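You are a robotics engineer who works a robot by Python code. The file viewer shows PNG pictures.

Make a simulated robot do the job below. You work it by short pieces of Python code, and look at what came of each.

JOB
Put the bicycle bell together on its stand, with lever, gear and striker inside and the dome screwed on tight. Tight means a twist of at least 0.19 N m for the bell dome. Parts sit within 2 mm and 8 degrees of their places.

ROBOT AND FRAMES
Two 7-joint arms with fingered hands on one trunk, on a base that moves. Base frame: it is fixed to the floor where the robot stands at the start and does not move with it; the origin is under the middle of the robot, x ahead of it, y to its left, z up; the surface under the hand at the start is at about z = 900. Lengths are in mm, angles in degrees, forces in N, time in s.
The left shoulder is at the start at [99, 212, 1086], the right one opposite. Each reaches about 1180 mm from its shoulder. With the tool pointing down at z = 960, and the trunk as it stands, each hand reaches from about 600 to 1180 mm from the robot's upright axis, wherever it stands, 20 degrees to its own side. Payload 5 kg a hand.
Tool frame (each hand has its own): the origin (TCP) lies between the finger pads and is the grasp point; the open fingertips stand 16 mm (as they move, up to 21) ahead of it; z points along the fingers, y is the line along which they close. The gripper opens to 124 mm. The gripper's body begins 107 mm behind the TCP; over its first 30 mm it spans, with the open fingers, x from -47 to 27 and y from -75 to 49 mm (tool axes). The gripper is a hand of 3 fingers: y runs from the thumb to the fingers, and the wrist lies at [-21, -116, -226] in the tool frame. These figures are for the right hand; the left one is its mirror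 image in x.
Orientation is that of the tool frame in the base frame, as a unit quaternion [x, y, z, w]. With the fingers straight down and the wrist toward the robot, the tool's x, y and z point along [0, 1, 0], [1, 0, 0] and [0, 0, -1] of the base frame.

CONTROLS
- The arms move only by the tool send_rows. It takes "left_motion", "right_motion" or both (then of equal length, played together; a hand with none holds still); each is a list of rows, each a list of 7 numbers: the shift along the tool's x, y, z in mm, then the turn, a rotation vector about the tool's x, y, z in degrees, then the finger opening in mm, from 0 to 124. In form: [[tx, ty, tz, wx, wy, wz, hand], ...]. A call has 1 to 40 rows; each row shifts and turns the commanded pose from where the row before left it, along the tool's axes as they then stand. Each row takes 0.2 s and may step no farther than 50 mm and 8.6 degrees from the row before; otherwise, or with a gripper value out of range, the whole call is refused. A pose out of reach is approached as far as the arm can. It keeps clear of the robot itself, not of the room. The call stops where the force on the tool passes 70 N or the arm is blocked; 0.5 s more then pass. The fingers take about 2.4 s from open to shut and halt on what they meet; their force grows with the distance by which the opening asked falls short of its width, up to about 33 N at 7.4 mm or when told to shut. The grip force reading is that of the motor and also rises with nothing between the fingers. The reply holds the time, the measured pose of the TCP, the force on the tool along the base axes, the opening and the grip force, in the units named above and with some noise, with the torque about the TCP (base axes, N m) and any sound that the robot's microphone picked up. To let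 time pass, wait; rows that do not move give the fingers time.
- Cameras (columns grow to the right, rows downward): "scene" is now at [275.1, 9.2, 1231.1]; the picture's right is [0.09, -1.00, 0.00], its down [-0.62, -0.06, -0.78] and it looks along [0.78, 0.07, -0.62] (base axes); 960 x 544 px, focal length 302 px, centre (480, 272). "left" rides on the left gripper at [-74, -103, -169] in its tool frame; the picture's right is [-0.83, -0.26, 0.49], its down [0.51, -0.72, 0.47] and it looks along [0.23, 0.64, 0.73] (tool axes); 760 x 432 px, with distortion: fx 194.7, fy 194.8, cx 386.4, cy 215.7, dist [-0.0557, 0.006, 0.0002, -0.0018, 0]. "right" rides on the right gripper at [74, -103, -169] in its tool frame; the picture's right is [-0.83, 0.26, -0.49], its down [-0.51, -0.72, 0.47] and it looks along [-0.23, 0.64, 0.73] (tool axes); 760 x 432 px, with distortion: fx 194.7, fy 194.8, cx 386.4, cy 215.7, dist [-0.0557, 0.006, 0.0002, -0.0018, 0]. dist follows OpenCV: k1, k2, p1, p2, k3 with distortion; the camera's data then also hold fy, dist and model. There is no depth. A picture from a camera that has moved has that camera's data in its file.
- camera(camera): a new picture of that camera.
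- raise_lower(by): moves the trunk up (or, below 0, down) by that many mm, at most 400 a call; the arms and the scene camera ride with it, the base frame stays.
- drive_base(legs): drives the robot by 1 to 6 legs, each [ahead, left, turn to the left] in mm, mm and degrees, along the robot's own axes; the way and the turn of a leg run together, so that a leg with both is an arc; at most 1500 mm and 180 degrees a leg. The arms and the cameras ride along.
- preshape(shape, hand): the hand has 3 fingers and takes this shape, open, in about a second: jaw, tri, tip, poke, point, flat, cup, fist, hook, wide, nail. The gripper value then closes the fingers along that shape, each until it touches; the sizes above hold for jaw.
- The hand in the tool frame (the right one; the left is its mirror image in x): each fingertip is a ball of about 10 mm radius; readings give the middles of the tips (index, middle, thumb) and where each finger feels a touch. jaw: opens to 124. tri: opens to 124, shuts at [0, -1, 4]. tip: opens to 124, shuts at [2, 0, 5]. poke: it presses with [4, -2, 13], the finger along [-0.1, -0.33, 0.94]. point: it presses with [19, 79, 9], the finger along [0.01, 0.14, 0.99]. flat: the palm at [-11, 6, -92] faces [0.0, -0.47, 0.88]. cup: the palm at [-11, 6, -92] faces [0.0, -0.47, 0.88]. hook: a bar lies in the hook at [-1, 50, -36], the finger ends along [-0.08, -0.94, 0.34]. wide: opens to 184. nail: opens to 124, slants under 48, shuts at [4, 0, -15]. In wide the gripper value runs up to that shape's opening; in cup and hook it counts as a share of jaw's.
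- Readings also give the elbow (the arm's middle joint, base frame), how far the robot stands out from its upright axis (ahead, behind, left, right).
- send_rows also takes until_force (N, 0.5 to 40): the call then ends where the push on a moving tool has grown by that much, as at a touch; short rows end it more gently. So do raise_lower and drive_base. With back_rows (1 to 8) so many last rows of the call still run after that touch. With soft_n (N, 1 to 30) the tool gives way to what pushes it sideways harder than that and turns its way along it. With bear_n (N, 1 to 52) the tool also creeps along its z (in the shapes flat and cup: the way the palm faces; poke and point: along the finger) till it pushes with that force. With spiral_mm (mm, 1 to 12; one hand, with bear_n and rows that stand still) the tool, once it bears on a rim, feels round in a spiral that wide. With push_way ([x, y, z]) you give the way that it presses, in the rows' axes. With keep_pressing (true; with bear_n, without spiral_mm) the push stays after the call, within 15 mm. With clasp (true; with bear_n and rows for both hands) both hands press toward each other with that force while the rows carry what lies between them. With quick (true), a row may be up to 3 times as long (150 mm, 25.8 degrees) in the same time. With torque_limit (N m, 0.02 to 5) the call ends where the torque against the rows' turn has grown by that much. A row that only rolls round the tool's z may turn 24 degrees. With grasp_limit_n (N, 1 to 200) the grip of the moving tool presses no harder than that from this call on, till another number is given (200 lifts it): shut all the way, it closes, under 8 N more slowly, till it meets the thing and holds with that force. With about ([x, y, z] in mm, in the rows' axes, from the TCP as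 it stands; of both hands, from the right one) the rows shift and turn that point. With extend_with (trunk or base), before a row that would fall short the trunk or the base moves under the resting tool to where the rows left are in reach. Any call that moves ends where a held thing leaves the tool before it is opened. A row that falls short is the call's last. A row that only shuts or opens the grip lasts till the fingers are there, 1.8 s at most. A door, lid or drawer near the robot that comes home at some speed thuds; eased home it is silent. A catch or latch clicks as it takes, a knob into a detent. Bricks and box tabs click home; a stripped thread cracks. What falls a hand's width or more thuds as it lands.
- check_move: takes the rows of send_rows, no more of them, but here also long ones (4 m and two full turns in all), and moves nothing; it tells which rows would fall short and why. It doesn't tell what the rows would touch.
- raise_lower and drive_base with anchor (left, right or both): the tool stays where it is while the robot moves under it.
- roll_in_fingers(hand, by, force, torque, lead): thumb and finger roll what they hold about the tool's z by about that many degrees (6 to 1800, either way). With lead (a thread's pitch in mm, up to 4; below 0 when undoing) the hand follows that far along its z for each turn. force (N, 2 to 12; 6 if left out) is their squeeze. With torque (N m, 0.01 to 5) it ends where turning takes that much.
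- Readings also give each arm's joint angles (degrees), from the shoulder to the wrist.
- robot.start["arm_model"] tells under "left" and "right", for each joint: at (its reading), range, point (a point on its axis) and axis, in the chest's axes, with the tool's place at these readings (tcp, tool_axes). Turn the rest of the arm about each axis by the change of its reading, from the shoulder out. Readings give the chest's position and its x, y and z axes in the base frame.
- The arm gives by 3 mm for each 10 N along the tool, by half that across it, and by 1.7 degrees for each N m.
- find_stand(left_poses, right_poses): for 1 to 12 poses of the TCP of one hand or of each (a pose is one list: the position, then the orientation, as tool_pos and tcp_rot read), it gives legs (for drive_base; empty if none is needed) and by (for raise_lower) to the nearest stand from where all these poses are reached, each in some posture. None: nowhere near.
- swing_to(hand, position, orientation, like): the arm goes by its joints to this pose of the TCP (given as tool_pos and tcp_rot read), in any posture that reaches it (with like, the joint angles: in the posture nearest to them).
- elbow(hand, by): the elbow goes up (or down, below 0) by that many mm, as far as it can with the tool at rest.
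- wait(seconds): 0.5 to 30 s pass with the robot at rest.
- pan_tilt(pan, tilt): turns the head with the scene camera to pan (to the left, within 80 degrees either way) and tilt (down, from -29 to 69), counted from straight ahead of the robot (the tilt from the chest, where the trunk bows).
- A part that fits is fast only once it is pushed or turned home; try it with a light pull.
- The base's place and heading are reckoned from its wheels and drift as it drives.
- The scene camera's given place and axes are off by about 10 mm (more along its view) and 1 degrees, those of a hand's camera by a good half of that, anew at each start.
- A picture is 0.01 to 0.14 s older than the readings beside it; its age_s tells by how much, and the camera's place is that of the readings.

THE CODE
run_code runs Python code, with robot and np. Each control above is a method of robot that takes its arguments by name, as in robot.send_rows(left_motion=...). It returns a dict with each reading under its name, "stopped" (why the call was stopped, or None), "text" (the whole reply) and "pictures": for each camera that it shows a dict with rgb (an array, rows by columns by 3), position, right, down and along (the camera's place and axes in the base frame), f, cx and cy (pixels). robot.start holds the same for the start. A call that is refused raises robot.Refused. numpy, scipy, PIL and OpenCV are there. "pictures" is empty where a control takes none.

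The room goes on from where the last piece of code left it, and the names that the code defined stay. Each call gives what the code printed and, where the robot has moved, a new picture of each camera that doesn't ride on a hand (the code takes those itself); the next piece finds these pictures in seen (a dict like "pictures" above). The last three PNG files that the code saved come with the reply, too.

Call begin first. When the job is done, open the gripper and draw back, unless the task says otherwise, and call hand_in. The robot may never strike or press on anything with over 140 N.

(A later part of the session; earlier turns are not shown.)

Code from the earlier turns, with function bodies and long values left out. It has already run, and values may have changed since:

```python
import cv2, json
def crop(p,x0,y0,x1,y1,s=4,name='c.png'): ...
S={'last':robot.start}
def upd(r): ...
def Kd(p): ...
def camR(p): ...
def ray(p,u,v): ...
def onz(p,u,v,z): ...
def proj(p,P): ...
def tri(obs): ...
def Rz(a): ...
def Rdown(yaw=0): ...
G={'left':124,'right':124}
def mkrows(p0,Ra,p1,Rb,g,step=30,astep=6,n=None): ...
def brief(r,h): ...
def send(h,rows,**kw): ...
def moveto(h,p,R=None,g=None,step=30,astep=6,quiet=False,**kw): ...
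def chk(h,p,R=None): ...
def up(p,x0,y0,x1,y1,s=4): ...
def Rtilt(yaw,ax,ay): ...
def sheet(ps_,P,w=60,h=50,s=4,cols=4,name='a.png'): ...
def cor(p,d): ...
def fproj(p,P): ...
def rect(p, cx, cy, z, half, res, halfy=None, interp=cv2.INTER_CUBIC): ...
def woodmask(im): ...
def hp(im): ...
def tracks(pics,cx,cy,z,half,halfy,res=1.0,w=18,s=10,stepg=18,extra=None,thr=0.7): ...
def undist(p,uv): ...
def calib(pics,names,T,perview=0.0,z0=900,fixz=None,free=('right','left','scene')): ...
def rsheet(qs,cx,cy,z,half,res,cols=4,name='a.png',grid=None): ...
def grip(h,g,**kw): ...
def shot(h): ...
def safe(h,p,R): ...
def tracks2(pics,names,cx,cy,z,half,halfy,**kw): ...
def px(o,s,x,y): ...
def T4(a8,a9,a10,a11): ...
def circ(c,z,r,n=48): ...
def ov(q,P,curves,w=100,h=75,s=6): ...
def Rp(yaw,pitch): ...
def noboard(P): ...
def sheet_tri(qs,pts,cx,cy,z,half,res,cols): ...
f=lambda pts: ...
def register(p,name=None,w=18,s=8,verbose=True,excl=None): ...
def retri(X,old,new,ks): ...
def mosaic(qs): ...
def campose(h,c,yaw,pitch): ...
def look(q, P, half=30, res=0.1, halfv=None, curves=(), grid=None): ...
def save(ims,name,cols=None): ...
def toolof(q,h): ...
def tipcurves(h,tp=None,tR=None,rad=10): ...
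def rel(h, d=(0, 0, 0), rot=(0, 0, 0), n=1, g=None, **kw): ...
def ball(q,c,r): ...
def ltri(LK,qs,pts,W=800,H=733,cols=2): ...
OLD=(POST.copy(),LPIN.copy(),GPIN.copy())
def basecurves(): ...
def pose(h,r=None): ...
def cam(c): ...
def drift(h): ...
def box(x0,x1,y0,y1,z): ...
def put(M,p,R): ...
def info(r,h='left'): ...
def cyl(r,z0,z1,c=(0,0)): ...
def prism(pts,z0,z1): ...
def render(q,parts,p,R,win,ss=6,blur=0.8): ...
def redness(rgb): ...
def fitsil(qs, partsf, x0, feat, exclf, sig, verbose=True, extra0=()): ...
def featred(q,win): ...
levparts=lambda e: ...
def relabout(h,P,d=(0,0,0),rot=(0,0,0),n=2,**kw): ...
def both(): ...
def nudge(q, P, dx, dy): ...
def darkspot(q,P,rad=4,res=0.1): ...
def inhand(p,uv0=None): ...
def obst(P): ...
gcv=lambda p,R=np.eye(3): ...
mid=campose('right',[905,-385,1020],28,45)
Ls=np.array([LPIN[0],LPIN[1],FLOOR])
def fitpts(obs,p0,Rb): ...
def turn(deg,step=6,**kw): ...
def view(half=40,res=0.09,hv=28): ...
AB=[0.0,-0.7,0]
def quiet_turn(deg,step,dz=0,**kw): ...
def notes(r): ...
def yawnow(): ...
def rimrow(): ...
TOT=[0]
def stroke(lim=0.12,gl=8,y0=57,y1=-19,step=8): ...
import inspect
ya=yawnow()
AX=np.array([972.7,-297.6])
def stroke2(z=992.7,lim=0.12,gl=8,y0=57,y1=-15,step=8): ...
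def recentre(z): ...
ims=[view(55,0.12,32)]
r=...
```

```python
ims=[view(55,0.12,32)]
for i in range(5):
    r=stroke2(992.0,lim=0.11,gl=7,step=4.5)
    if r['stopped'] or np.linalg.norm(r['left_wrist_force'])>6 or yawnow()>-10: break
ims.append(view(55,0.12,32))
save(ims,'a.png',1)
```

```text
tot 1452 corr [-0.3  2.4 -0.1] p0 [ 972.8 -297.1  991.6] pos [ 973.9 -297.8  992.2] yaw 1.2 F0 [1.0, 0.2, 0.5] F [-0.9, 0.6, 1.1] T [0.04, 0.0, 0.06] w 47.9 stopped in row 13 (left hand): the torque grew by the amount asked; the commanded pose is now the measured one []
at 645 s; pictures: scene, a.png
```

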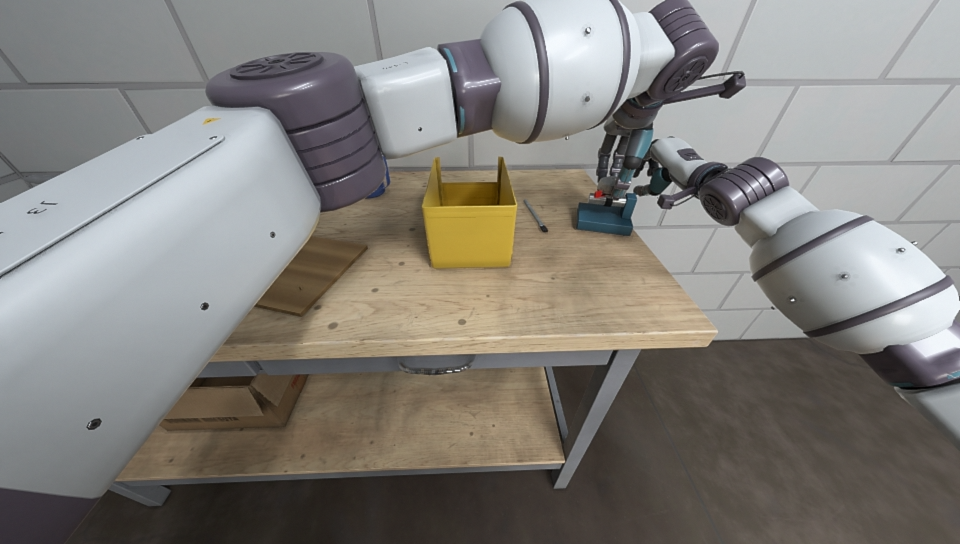

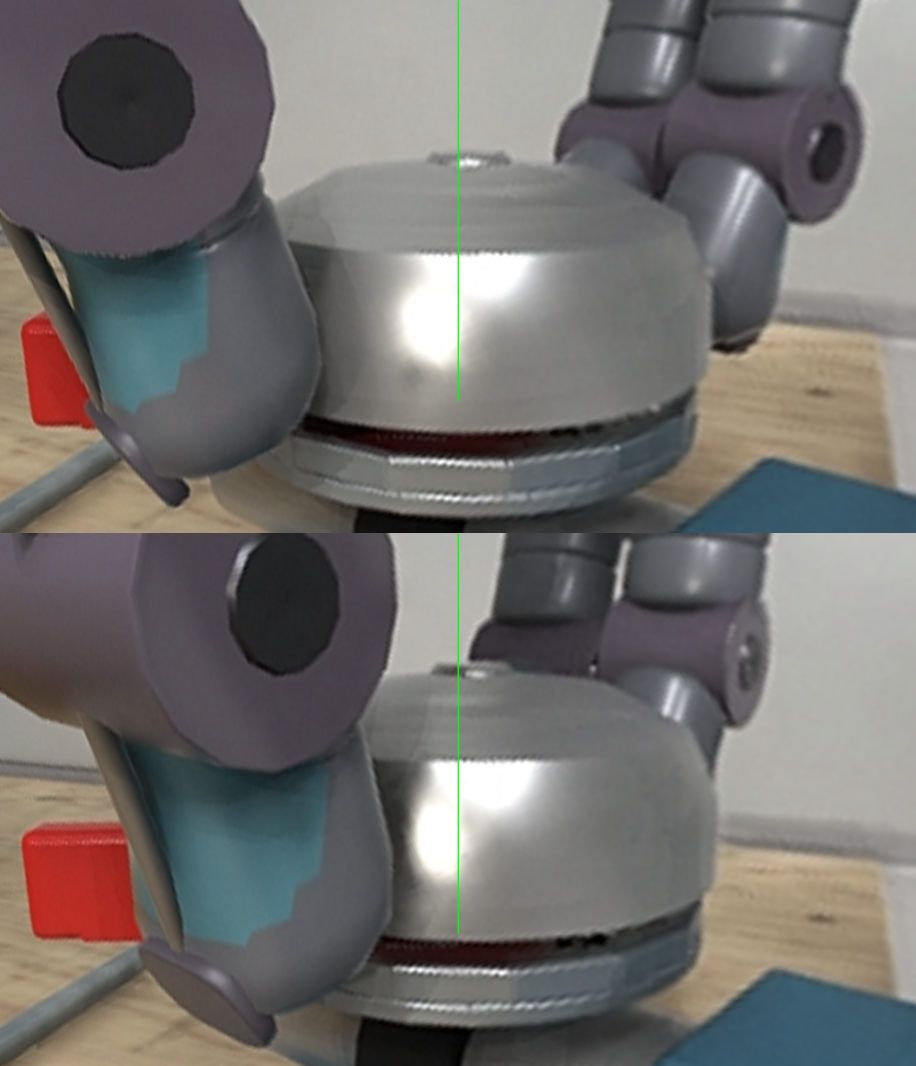

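```python
def meanT(n=10):
    Ts=[];Fs=[];ys=[]
    for i in range(n):
        r=upd(robot.wait(seconds=0.5)); Ts.append(r['left_wrist_torque']); Fs.append(r['left_wrist_force']); ys.append(yawnow())
    Ts=np.array(Ts)
    print('T',Ts.mean(0).round(3),'sd',Ts.std(0).round(3),'F',np.mean(Fs,0).round(2),'yaw %.1f'%np.mean(ys),'grip',r['left_grip_force'],r['left_grip_width'])
    return Ts.mean(0)[2]
meanT(8)
print(S['last']['text'])
```

```text
T [ 0.   -0.01  0.04] sd [0.02 0.02 0.02] F [0.29 0.25 0.49] yaw 1.2 grip 6.8 48.7
t: 648.9
left_tool_pos: [974.2, -300.2, 992.2]
left_tcp_rot: [0.701, 0.713, 0.002, 0.001]
left_wrist_force: [1.2, 0.5, 0.8]
left_mean force: [0.86, 0.36, 0.37]
left_wrist_torque: [-0.02, 0.0, 0.05]
left_grip_width: 48.7
left_grip_force: 6.8
left_shape: tri
left_fingertips: [[-12.9, 33.7, 4.9], [12.8, 33.6, 4.9], [-0.8, -37.7, 3.6]]
left_touch: [[-9.9, 26.6, 4.8], [8.5, 26.5, 4.8], [-0.4, -28.8, 3.7]]
left_joint angles: [134.2, 2.4, -86.7, 67.3, 62.2, -81.6, 67.1]
left_elbow: [641.8, 101.7, 1165.8]
right_tool_pos: [1076.9, -391.4, 960.8]
right_tcp_rot: [0.596, 0.706, 0.293, 0.246]
right_wrist_force: [-0.8, -0.4, 0.7]
right_mean force: [-0.15, -0.08, -0.1]
right_wrist_torque: [0.03, -0.03, 0.0]
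right_grip_width: 22.1
right_grip_force: 0.1
right_shape: tip
right_fingertips: [[1.8, 18.5, 4.5], [-13.2, -4.1, -57.0], [0.3, -21.2, 2.9]]
right_joint angles: [88.1, 45.8, -39.1, 91.6, 27.5, -34.4, 33.9]
right_elbow: [461.6, -630.5, 899.0]
trunk travel left (down, up): [-280.0, 283.0]
robot x, y, heading: [72.9, -94.1, -0.1]
stands out: [1035.0, 296.0, 285.0, 635.0]
chest position: [152.6, -91.7, 1103.7]
chest axes: [[0.8101, -0.0021, -0.5863], [0.0025, 1.0, -0.0001], [0.5863, -0.0014, 0.8101]]
head pan, tilt: [5.4, 38.7]
at 649 s; pictures: scene
```

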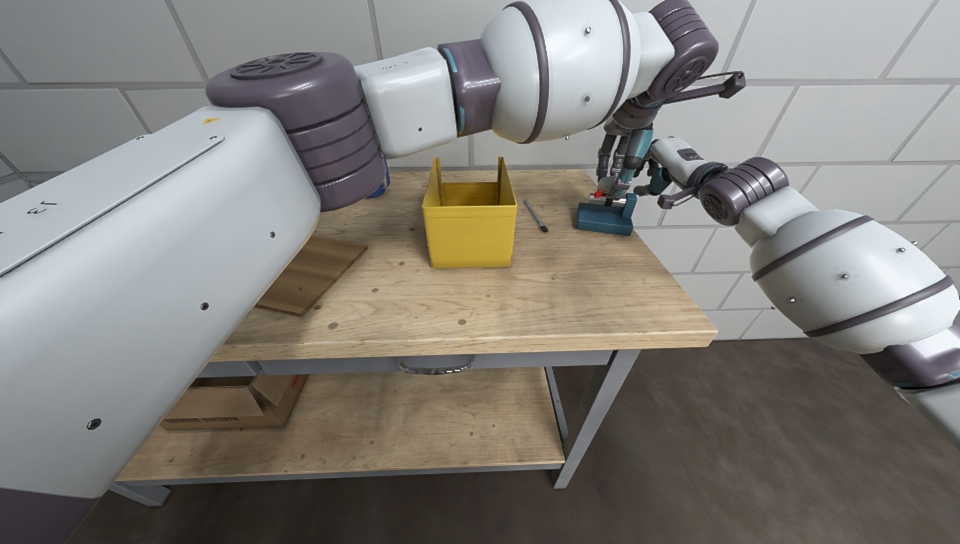

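```python
for i in range(6):
    ya=yawnow()
    r=quiet_turn(2.0,2.0); TOT[0]+=ya-yawnow()
    print('yaw %.1f'%yawnow(),'T',r['left_wrist_torque'],'F',r['left_wrist_force'],r['left_fingertips'],r['left_touch'],r['stopped'],notes(r))
    if r['left_wrist_torque'][2]>0.2: break
meanT(4)
save([view(55,0.12,32)],'a.png',1)
```

```text
yaw -0.8 T [0.03, 0.0, 0.09] F [0.4, 0.8, 1.7] [[-12.9, 33.7, 4.9], [12.8, 33.6, 4.9], [-1.6, -37.3, 4.5]] [[-10.2, 26.1, 5.6], [9.7, 26.0, 5.7], [-1.1, -29.4, 3.4]] None []
yaw -2.9 T [0.02, -0.01, 0.21] F [0.2, 1.3, -0.1] [[-11.3, 33.1, 5.1], [11.5, 33.5, 5.6], [-0.8, -37.9, 3.4]] [[-10.2, 26.0, 5.1], [8.7, 25.5, 6.6], [-0.2, -29.0, 4.8]] None []
T [0.04 0.   0.2 ] sd [0.02 0.   0.01] F [0.15 0.95 0.08] yaw -2.9 grip 7.6 48.3
at 653 s; pictures: scene, a.png
```

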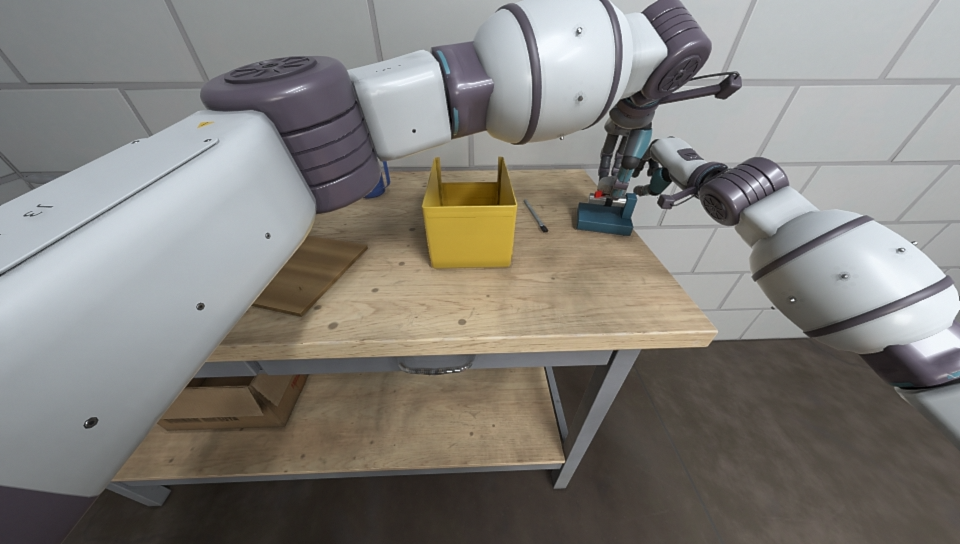

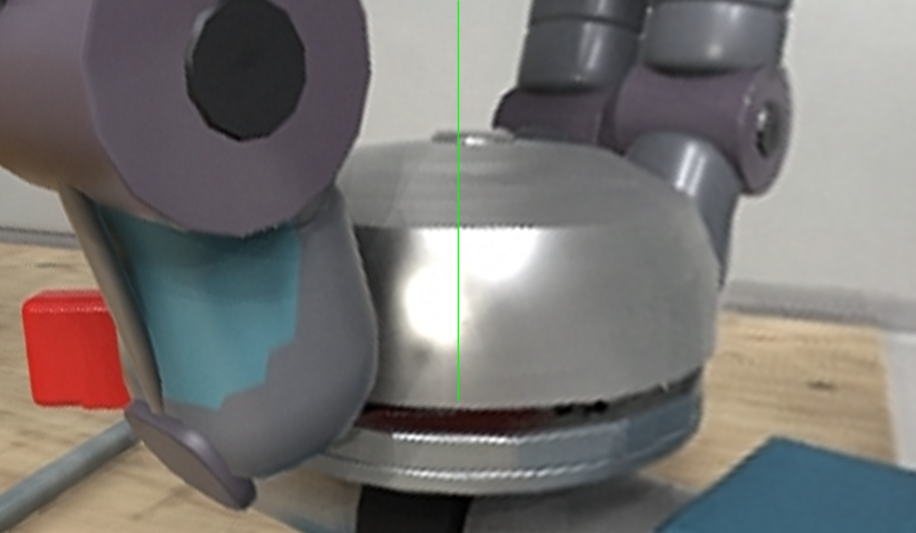

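```python
r=send('left',[[0,0,0,0,0,0,0]]*2,grasp_limit_n=13); print(r['left_wrist_torque'],r['left_grip_force'],notes(r))
meanT(3)
for i in range(10):
    ya=yawnow()
    r=quiet_turn(1.0,1.0); TOT[0]+=ya-yawnow()
    print('yaw %.1f'%yawnow(),'T',r['left_wrist_torque'],'F',r['left_wrist_force'],r['left_touch'],r['stopped'],notes(r))
    t=meanT(3)
    if t>0.275 or notes(r): break
save([view(55,0.12,32)],'a.png',1)
```

```text
[0.03, 0.04, 0.2] 13.0 []
T [0.   0.01 0.19] sd [0.01 0.01 0.01] F [-0.57  0.77  0.23] yaw -2.9 grip 13.1 47.8
yaw -3.5 T [-0.04, -0.02, 0.18] F [-0.6, 0.3, -0.2] [[-10.7, 25.7, 4.8], [9.0, 26.3, 5.0], [0.1, -28.9, 4.0]] None []
T [-0.01  0.01  0.21] sd [0.01 0.01 0.01] F [-0.3   0.03 -0.1 ] yaw -3.5 grip 13.2 47.7
yaw -4.7 T [0.0, 0.01, 0.2] F [-0.6, -0.3, -0.4] [[-10.5, 26.3, 5.0], [9.4, 25.6, 5.4], [-0.1, -29.5, 4.1]] None []
T [0.02 0.02 0.18] sd [0.02 0.01 0.01] F [ 0.6  -0.1  -0.17] yaw -4.7 grip 13.0 48.9
yaw -5.7 T [0.02, 0.01, 0.2] F [-1.0, -0.4, 0.3] [[-11.1, 25.8, 5.2], [8.8, 26.2, 5.1], [0.0, -29.2, 3.8]] None []
T [0.01 0.04 0.23] sd [0.01 0.03 0.01] F [-0.07  0.13 -0.4 ] yaw -5.6 grip 13.0 48.9
yaw -6.6 T [0.0, 0.03, 0.23] F [0.1, -0.1, -0.5] [[-11.2, 25.4, 4.3], [8.8, 26.2, 4.8], [-0.8, -28.8, 3.6]] None []
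T [0.02 0.03 0.23] sd [0.01 0.01 0.02] F [-0.33 -0.27 -0.23] yaw -6.6 grip 12.9 48.9
yaw -7.6 T [0.0, 0.02, 0.21] F [-0.9, -0.9, -0.3] [[-11.3, 26.1, 4.8], [10.0, 26.4, 4.9], [-0.3, -29.0, 4.5]] None []
T [0.01 0.03 0.25] sd [0.01 0.01 0.01] F [ 0.03  0.   -0.43] yaw -7.6 grip 13.3 48.8
yaw -8.4 T [0.04, 0.05, 0.27] F [-0.3, -0.2, 0.5] [[-11.3, 25.5, 5.4], [9.9, 26.1, 5.1], [0.9, -29.2, 3.4]] None []
T [0.01 0.02 0.28] sd [0.01 0.01 0.03] F [ 0.73 -0.33 -0.07] yaw -8.4 grip 13.0 48.8
at 667 s; pictures: scene, a.png
```

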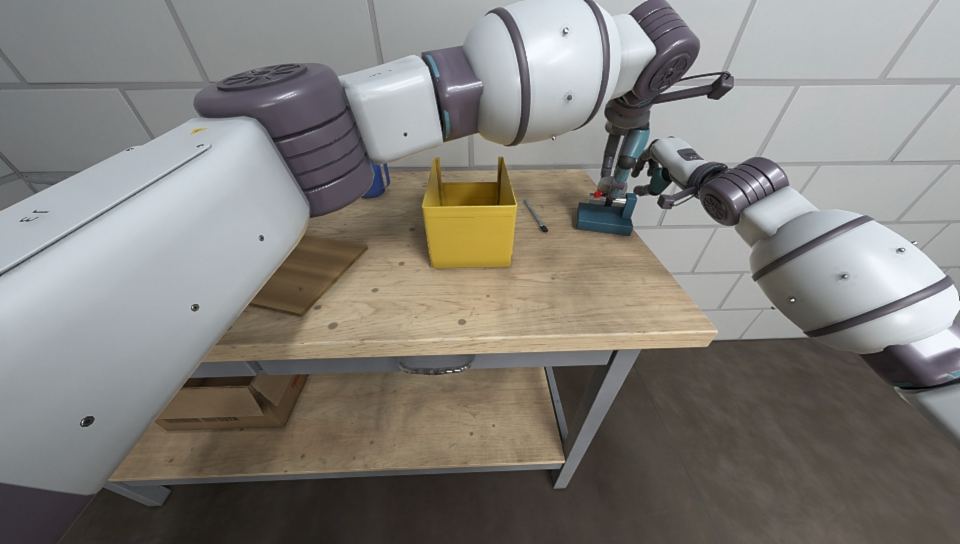

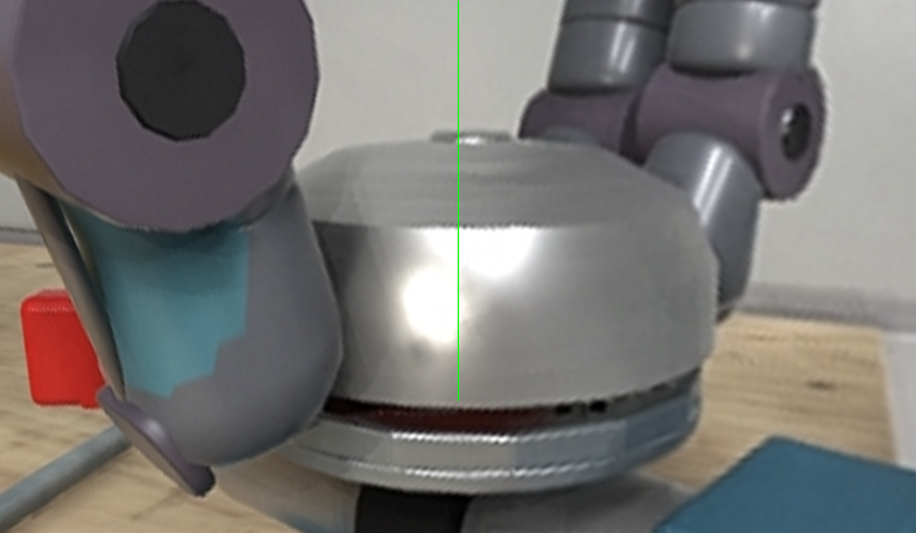

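```python
t_hold=meanT(12)
G['left']=64
r=send('left',[[0,0,0,0,0,0,64]]); print(r['stopped'],notes(r))
t_zero=meanT(12)
print('net',t_hold-t_zero)
save([view(55,0.12,32)],'a.png',1)
```

```text
T [0.03 0.03 0.23] sd [0.02 0.03 0.04] F [-0.09  0.32  0.26] yaw -8.5 grip 12.5 48.7
None []
T [ 0.   -0.01  0.01] sd [0.02 0.02 0.02] F [-0.02  0.06 -0.02] yaw -8.9 grip 0.0 63.7
net 0.2275
at 681 s; pictures: scene, a.png
```

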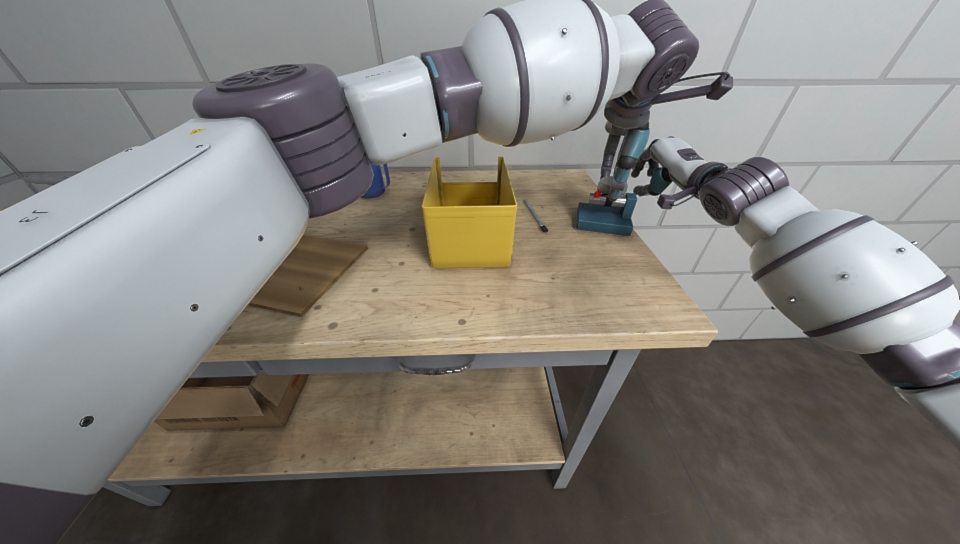

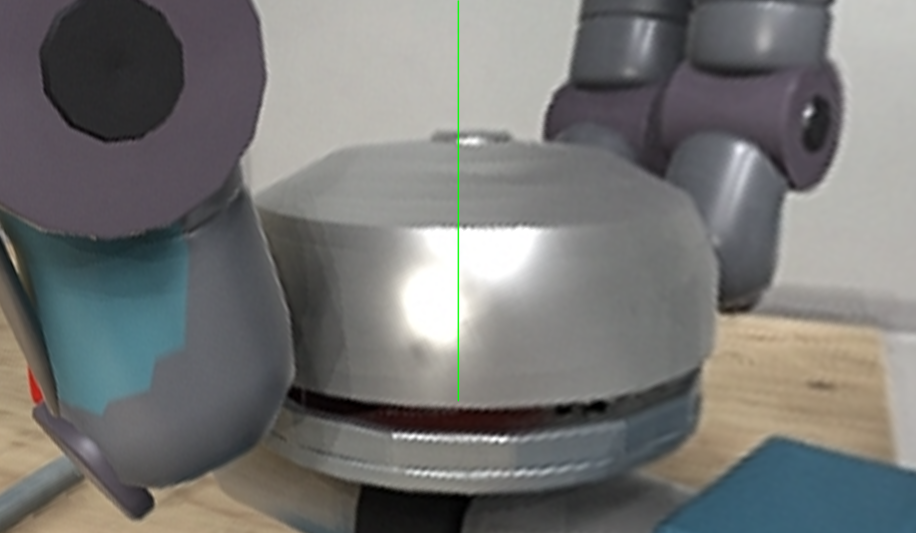

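```python
G['left']=64
quiet_turn(-(20-yawnow()),8)
ps=[]
for i in range(4):
    upd(robot.wait(seconds=0.5)); p,R=pose('left'); ps.append(p+R@np.array(AB))
print(np.mean(ps,0))
G['left']=0
r=send('left',[[0,0,0,0,0,0,0]]*3,grasp_limit_n=17); info(r)
meanT(3)
im0=view(55,0.12,32)
for i in range(16):
    ya=yawnow()
    r=quiet_turn(1.0,1.0); TOT[0]+=ya-yawnow()
    print('yaw %.1f'%yawnow(),'T',r['left_wrist_torque'],r['stopped'],notes(r),end=' | ')
    t=meanT(3)
    if t>0.30 or notes(r): break
save([im0,view(55,0.12,32)],'a.png',1)
```

```text
[ 972.2  -297.45  991.3 ]
{'grip_width': 47.0, 'grip_force': 16.9, 'fingertips': [[-13.2, 32.7, 4.9], [12.6, 32.3, 4.5], [-0.1, -37.5, 4.0]], 'touch': [[-9.4, 25.2, 4.6], [9.5, 26.2, 5.1], [-0.1, -28.6, 4.0]], 'mean force': [0.42, -0.07, 0.05]}
["left joints allow a turn about the tool's z of: [120.0, -50.0]"]
T [-0.01  0.    0.03] sd [0.01 0.02 0.02] F [ 1.1  -0.4  -0.17] yaw 20.0 grip 17.0 47.2
yaw 19.2 T [0.01, 0.02, 0.09] None [] | T [0.02 0.03 0.07] sd [0.01 0.01 0.02] F [-0.    0.9   0.17] yaw 19.2 grip 17.1 46.8
yaw 17.9 T [0.01, 0.0, 0.13] None [] | T [0.01 0.02 0.17] sd [0.01 0.01 0.02] F [-0.9   1.67  0.7 ] yaw 18.0 grip 17.0 46.8
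yaw 17.5 T [0.04, 0.04, 0.25] None [] | T [0.02 0.   0.28] sd [0.02 0.02 0.01] F [-2.03  2.7  -0.07] yaw 17.5 grip 17.0 46.6
yaw 16.5 T [0.04, 0.0, 0.32] None [] | T [0.02 0.   0.28] sd [0.01 0.01 0.03] F [-2.13  2.63 -0.3 ] yaw 16.5 grip 16.8 46.4
yaw 15.4 T [0.02, 0.01, 0.31] None [] | T [0.01 0.01 0.29] sd [0.03 0.01 0.03] F [-2.63  3.2   0.3 ] yaw 15.5 grip 16.8 46.4
yaw 14.4 T [0.05, 0.01, 0.29] None [] | T [ 0.04 -0.02  0.3 ] sd [0.01 0.01 0.02] F [-1.13  0.87  0.33] yaw 14.3 grip 16.7 46.4
yaw 13.5 T [0.01, 0.01, 0.29] None [] | T [ 0.01 -0.    0.3 ] sd [0.02 0.03 0.01] F [-1.17  2.37 -0.47] yaw 13.5 grip 17.1 46.4
yaw 12.6 T [0.03, 0.04, 0.33] None [] | T [ 0.04 -0.01  0.32] sd [0.01 0.02 0.01] F [-1.23  0.23  0.3 ] yaw 12.6 grip 17.0 46.4
at 705 s; pictures: scene, a.png
```

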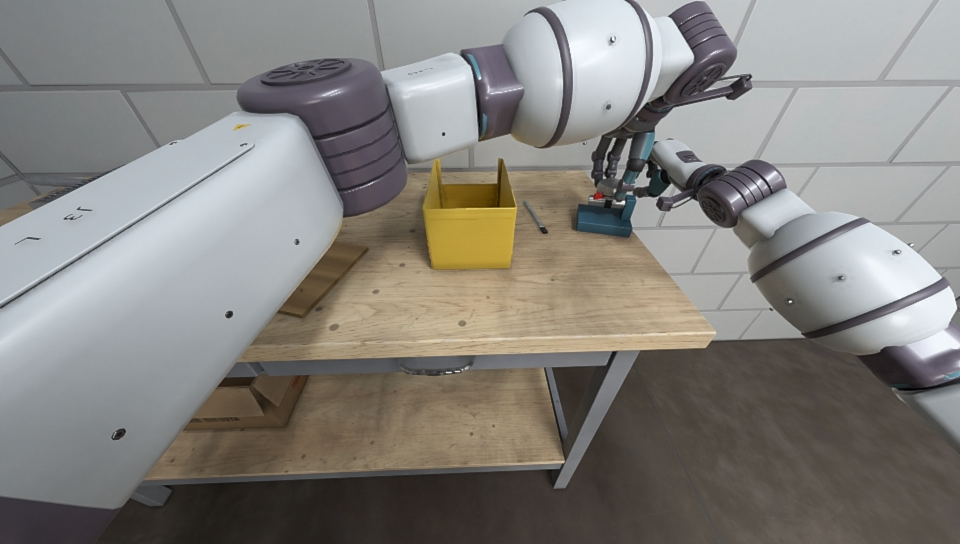

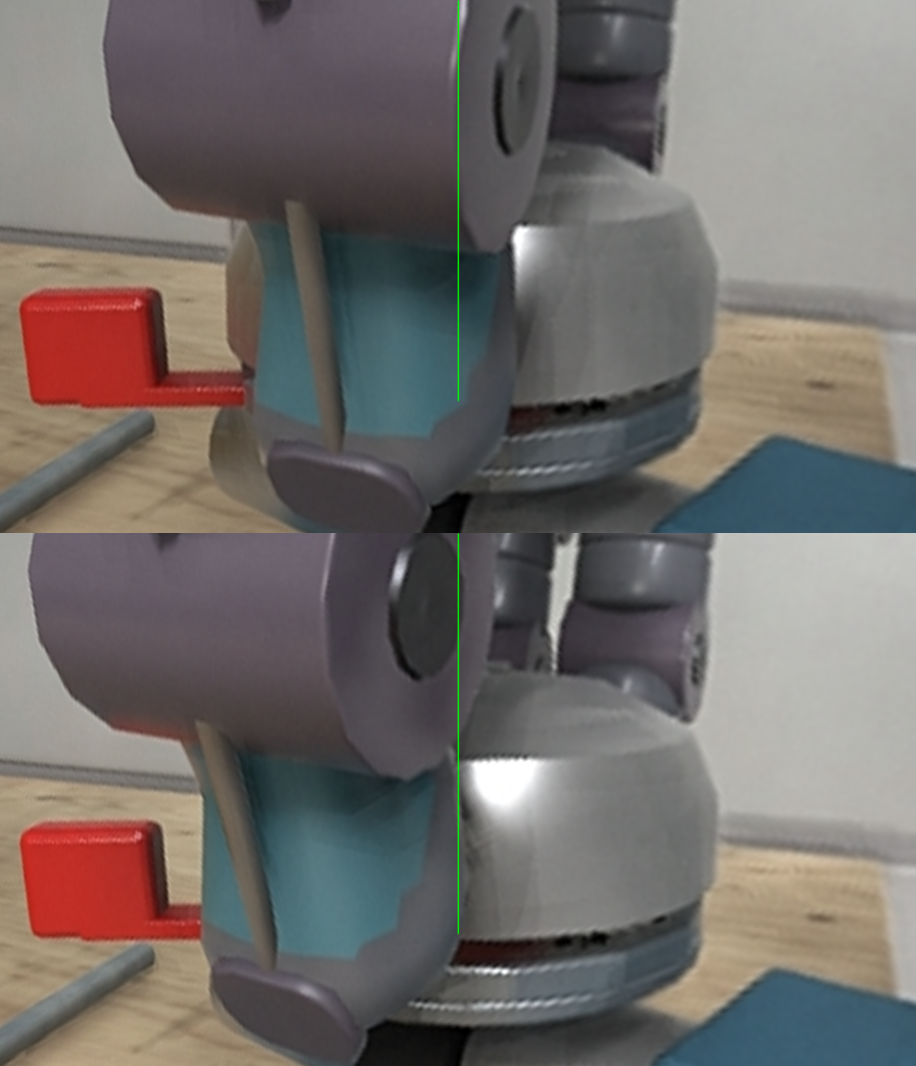

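```python
G['left']=72
r=send('left',[[0,0,0,0,0,0,72]]); print(r['stopped'],notes(r),r['left_grip_width'])
r=rel('left',[0,0,60],[0,0,0],6,until_force=6); print(r['stopped'],notes(r),pose('left')[0])
r=rel('left',[0,0,45],[0,0,0],3); print(r['stopped'],notes(r),pose('left')[0])
save([view(55,0.12,32)],'a.png',1)
```

```text
None [] 73.0
left pos [ 972.35 -296.07 1051.8 ] yaw 12.0 z [-0.  0. -1.] F [0.0, -0.1, -0.5] T [0.0, 0.02, 0.02] w 73.0 gf 0.1 stop None
None [] [ 972.35 -296.07 1051.8 ]
left pos [ 973.26 -297.06 1097.6 ] yaw 12.0 z [ 0.  0. -1.] F [-0.2, -0.7, 0.1] T [-0.03, -0.01, 0.01] w 73.0 gf 0.1 stop None
None [] [ 973.26 -297.06 1097.6 ]
at 712 s; pictures: scene, a.png
```

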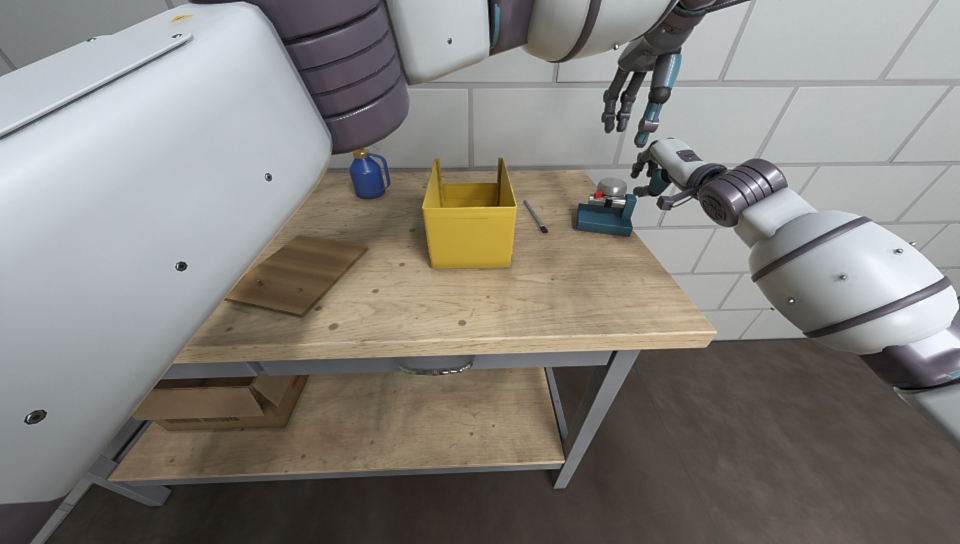

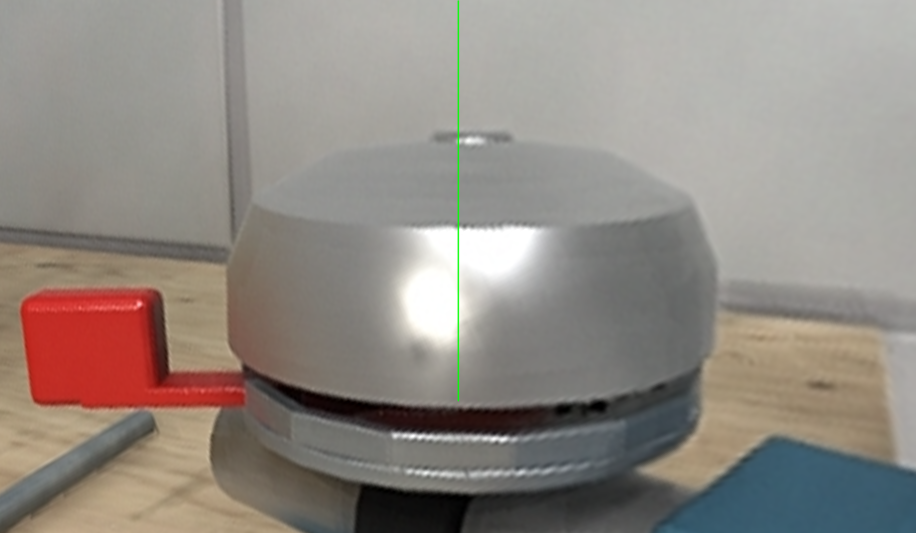

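```python
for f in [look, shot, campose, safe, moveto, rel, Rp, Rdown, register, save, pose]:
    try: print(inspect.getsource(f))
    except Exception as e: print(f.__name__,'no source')
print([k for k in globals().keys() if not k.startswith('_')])
pl=shot('left'); pr=shot('right')
save([pl['rgb'],pr['rgb']],'a.png',1)
from PIL import Image
Image.fromarray(robot.start['pictures']['scene']['rgb']).save('b.png')
```

```text
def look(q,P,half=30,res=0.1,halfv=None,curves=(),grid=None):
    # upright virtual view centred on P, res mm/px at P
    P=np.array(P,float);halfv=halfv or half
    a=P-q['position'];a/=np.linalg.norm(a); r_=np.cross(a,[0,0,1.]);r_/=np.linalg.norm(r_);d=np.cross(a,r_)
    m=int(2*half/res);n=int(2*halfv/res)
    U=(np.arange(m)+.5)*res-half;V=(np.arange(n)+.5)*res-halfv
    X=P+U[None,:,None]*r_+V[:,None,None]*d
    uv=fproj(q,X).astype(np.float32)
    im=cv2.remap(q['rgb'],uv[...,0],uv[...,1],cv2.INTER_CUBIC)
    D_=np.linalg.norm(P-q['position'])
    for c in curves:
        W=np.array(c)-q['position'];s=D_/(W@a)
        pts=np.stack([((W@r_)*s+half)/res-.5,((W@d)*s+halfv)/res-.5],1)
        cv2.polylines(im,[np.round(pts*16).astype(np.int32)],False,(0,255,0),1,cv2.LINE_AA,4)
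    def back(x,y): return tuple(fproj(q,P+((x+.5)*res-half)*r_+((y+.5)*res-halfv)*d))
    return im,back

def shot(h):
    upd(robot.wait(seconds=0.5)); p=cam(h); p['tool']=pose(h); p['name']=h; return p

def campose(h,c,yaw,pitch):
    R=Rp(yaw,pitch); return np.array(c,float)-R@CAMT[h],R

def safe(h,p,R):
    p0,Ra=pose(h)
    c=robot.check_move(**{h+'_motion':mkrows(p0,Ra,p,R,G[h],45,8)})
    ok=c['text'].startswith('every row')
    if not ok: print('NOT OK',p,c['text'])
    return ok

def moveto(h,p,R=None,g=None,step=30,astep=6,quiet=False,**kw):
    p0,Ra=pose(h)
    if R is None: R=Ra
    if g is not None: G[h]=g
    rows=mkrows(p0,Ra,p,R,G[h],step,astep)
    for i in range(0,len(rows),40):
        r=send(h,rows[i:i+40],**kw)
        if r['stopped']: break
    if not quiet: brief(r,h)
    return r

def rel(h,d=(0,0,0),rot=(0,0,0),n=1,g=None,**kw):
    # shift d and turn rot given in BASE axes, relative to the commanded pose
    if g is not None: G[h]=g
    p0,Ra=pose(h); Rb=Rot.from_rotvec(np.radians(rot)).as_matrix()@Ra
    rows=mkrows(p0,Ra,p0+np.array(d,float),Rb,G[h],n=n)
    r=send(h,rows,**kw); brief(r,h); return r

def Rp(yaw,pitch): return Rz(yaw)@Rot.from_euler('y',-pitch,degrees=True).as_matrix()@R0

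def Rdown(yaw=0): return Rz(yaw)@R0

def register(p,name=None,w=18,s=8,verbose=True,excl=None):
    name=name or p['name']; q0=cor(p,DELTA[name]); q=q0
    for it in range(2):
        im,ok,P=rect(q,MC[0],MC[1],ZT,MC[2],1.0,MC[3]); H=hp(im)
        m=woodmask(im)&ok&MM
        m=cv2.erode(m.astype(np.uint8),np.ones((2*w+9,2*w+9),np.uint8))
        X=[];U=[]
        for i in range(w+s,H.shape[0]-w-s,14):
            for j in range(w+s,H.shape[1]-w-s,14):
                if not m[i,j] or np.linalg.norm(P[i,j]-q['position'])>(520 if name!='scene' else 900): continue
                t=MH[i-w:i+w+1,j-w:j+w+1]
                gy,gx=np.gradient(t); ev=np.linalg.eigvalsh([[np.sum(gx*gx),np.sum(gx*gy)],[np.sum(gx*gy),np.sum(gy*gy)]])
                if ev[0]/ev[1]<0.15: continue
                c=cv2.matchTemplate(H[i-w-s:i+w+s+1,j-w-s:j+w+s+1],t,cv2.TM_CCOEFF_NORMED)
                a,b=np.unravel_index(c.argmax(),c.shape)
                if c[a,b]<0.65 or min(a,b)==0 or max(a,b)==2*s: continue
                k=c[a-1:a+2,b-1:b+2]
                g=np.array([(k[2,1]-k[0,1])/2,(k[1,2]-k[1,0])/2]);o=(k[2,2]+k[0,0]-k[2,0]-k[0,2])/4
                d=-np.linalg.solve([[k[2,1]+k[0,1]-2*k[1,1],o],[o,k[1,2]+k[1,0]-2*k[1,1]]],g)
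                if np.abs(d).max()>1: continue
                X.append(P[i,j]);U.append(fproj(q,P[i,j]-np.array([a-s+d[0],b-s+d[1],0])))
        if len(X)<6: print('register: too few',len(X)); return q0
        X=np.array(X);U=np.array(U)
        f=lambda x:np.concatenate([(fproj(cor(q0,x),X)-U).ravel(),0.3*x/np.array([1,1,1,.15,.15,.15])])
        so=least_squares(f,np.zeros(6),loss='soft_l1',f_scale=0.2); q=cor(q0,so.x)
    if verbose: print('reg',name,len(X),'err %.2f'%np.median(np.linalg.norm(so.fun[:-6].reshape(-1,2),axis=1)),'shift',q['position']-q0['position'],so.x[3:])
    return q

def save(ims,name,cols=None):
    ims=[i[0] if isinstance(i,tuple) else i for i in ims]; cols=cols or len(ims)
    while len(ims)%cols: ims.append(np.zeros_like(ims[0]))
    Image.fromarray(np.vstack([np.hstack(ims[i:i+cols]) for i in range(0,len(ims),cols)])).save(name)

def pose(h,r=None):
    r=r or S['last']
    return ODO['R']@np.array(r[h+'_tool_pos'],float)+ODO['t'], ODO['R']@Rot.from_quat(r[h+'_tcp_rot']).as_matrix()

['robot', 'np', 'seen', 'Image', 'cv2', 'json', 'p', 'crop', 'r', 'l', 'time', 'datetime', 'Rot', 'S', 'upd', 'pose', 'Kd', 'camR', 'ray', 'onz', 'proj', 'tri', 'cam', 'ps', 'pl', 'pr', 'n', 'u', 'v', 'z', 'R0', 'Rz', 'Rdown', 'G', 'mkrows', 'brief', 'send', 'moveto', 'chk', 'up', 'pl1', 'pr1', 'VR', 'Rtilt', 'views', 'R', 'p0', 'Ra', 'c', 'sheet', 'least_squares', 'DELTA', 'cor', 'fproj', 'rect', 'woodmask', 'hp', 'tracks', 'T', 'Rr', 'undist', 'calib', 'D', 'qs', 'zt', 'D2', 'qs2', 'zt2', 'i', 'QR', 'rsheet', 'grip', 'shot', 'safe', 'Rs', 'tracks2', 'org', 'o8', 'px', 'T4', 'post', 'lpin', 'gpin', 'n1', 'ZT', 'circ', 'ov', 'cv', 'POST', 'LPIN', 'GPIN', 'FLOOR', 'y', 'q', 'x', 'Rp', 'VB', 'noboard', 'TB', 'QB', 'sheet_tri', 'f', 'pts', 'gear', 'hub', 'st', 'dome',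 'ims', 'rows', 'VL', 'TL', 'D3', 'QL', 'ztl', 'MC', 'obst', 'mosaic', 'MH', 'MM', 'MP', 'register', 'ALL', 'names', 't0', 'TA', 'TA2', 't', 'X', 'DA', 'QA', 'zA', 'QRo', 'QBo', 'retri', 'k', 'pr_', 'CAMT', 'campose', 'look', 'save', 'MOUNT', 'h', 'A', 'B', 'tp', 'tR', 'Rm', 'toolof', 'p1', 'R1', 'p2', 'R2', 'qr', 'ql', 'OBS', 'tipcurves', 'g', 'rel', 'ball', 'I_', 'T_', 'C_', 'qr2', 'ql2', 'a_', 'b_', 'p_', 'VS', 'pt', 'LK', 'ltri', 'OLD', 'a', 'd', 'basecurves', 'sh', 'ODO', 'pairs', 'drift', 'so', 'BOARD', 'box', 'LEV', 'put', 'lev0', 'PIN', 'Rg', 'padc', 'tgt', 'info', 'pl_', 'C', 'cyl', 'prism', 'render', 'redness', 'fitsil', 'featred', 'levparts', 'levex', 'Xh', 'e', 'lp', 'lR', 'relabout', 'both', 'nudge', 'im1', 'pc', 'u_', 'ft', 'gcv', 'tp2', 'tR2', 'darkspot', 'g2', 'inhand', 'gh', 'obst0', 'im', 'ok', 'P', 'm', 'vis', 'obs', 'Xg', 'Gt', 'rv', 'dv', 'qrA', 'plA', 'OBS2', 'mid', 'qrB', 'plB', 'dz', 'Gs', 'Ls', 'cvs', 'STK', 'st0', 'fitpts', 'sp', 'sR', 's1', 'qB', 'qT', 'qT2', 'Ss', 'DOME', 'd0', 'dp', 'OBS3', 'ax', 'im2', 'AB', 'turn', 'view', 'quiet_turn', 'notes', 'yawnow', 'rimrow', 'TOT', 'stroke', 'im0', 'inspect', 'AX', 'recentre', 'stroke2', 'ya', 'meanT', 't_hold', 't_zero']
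at 713 s; pictures: scene, a.png, b.png
```

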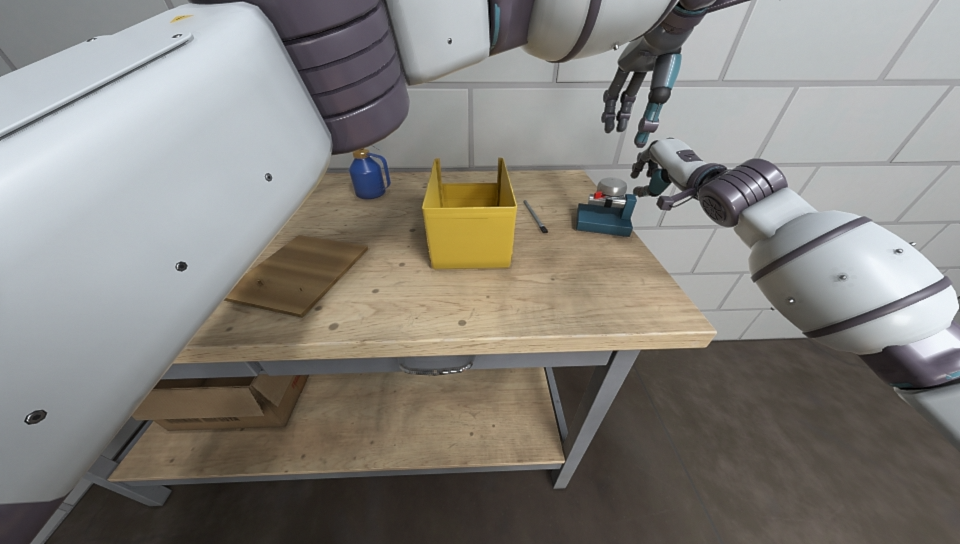

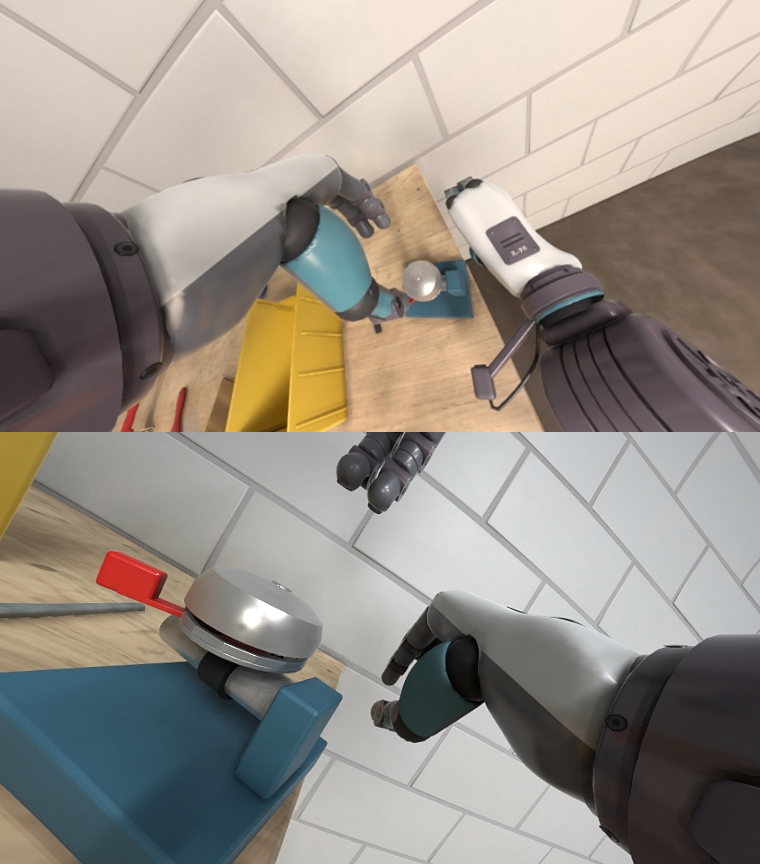

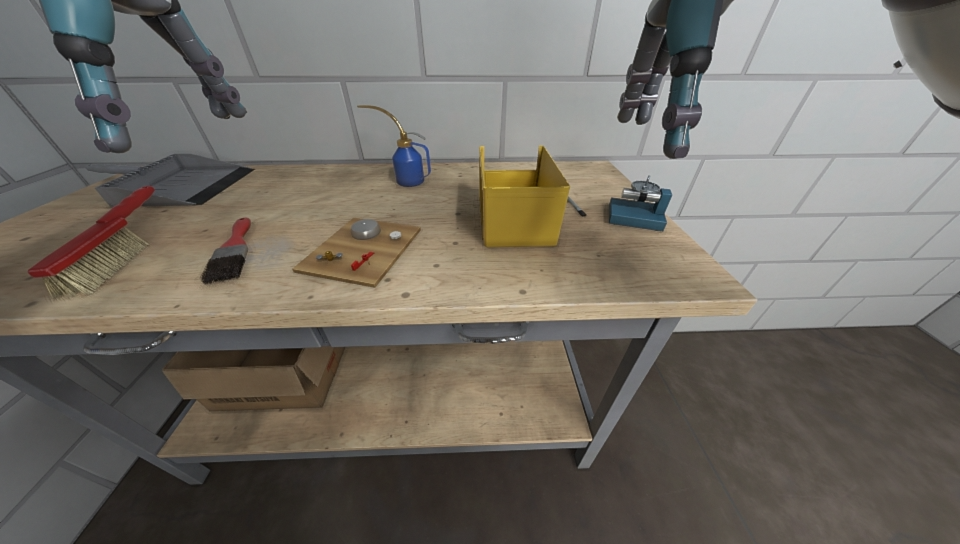

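```python
print(OLD)
r=moveto('left',[950,-270,1105],Rdown(5))
if safe('left',[820,20,1125],Rdown(0)): r=moveto('left',[820,20,1125],Rdown(0))
pT,RT=campose('right',[965,-300,1120],0,5); print(pT, mid, pose('right')[0])
print(safe('right',pose('right')[0]+[0,-15,50],pose('right')[1]))
```

```text
(array([ 922.26, -281.03,  999.95]), array([ 909.17, -271.51,  983.59]), array([ 918.95, -295.01,  984.61]))
left pos [ 949.55 -269.45 1103.5 ] yaw 5.0 z [ 0. -0. -1.] F [0.0, -0.4, 0.4] T [-0.04, 0.03, 0.01] w 73.1 gf 0.1 stop None
left pos [ 820.86   19.36 1124.9 ] yaw 0.1 z [-0. -0. -1.] F [0.1, 0.9, -0.2] T [0.0, 0.0, -0.01] w 73.1 gf 0.0 stop None
[1082.34 -374.    960.62] (array([1109.56, -360.04,  973.33]), array([[-0.47,  0.62,  0.62],
       [ 0.88,  0.33,  0.33],
       [ 0.  ,  0.71, -0.71]])) [1077.01 -388.67  960.8 ]
True
at 717 s; pictures: scene
```

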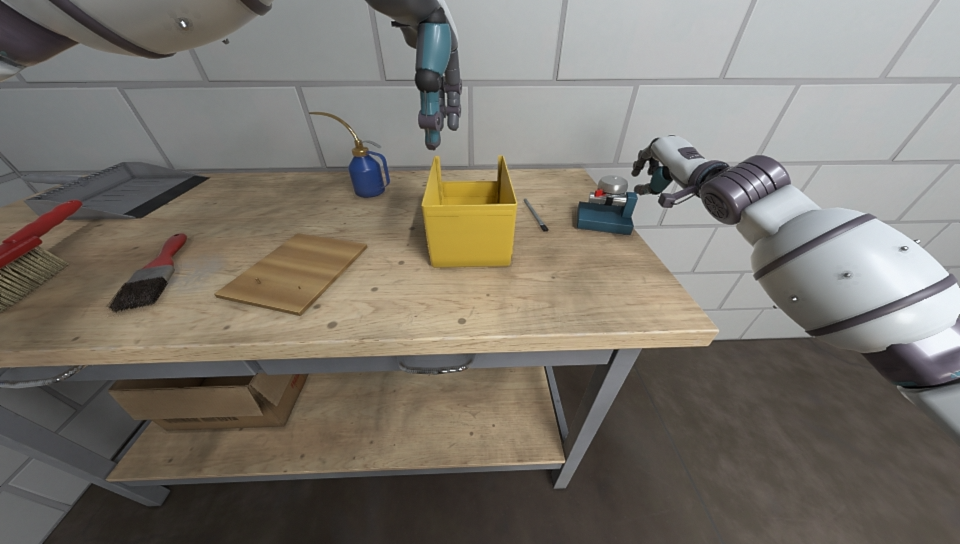

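```python
r=rel('right',[0,-12,45],n=3,until_force=8)
if not r['stopped'] and safe('right',pT+[0,-12,30],RT):
    r=moveto('right',pT+[0,-12,30],RT,step=15,astep=4)
    r=moveto('right',pT+[0,0,5],RT,step=10,until_force=8)
pr=shot('right'); qT3=register(pr,w=13)
print(qT3['position'])
def topview(q,z,c=(965,-290),half=90,res=0.2,curves=()):
    n=int(2*half/res)
    X=np.stack(np.broadcast_arrays((c[0]+half-(np.arange(n)+.5)*res)[:,None],(c[1]+half-(np.arange(n)+.5)*res)[None,:],z),-1)
    uv=fproj(q,X).astype(np.float32)
    im=cv2.remap(q['rgb'],uv[...,0],uv[...,1],cv2.INTER_CUBIC)
    for cu in curves:
        cu=np.array(cu,float); W=cu-q['position']; s=(z-q['position'][2])/W[:,2]; Pp=q['position']+W*s[:,None]
        pts=np.stack([(c[1]+half-Pp[:,1])/res-.5,(c[0]+half-Pp[:,0])/res-.5],1)
        cv2.polylines(im,[np.round(pts*16).astype(np.int32)],False,(0,255,0),1,cv2.LINE_AA,4)
    return im
save([pr['rgb']],'a.png')
save([topview(qT3,925,half=100,res=0.2)],'b.png')
print(Ls)
```

```text
right pos [1077.55 -401.67 1005.3 ] yaw 9.8 z [ 0.7   0.12 -0.71] F [-0.5, -0.6, -0.3] T [-0.01, 0.01, -0.03] w 22.1 gf 0.0 stop None
right pos [1082.09 -385.45  990.4 ] yaw 0.1 z [ 0.09  0.   -1.  ] F [0.7, -0.2, -0.3] T [0.03, -0.01, 0.0] w 22.1 gf 0.2 stop None
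right pos [1082.25 -374.95  965.7 ] yaw -0.0 z [ 0.08  0.   -1.  ] F [0.6, 0.4, -1.2] T [0.0, -0.01, -0.02] w 22.1 gf 0.1 stop None
reg right 119 err 0.12 shift [-0.4   0.1  -0.12] [-0.01  0.05  0.05]
[ 970.81 -303.49 1129.58]
[ 958.65 -289.45  975.2 ]
at 724 s; pictures: scene, a.png, b.png
```

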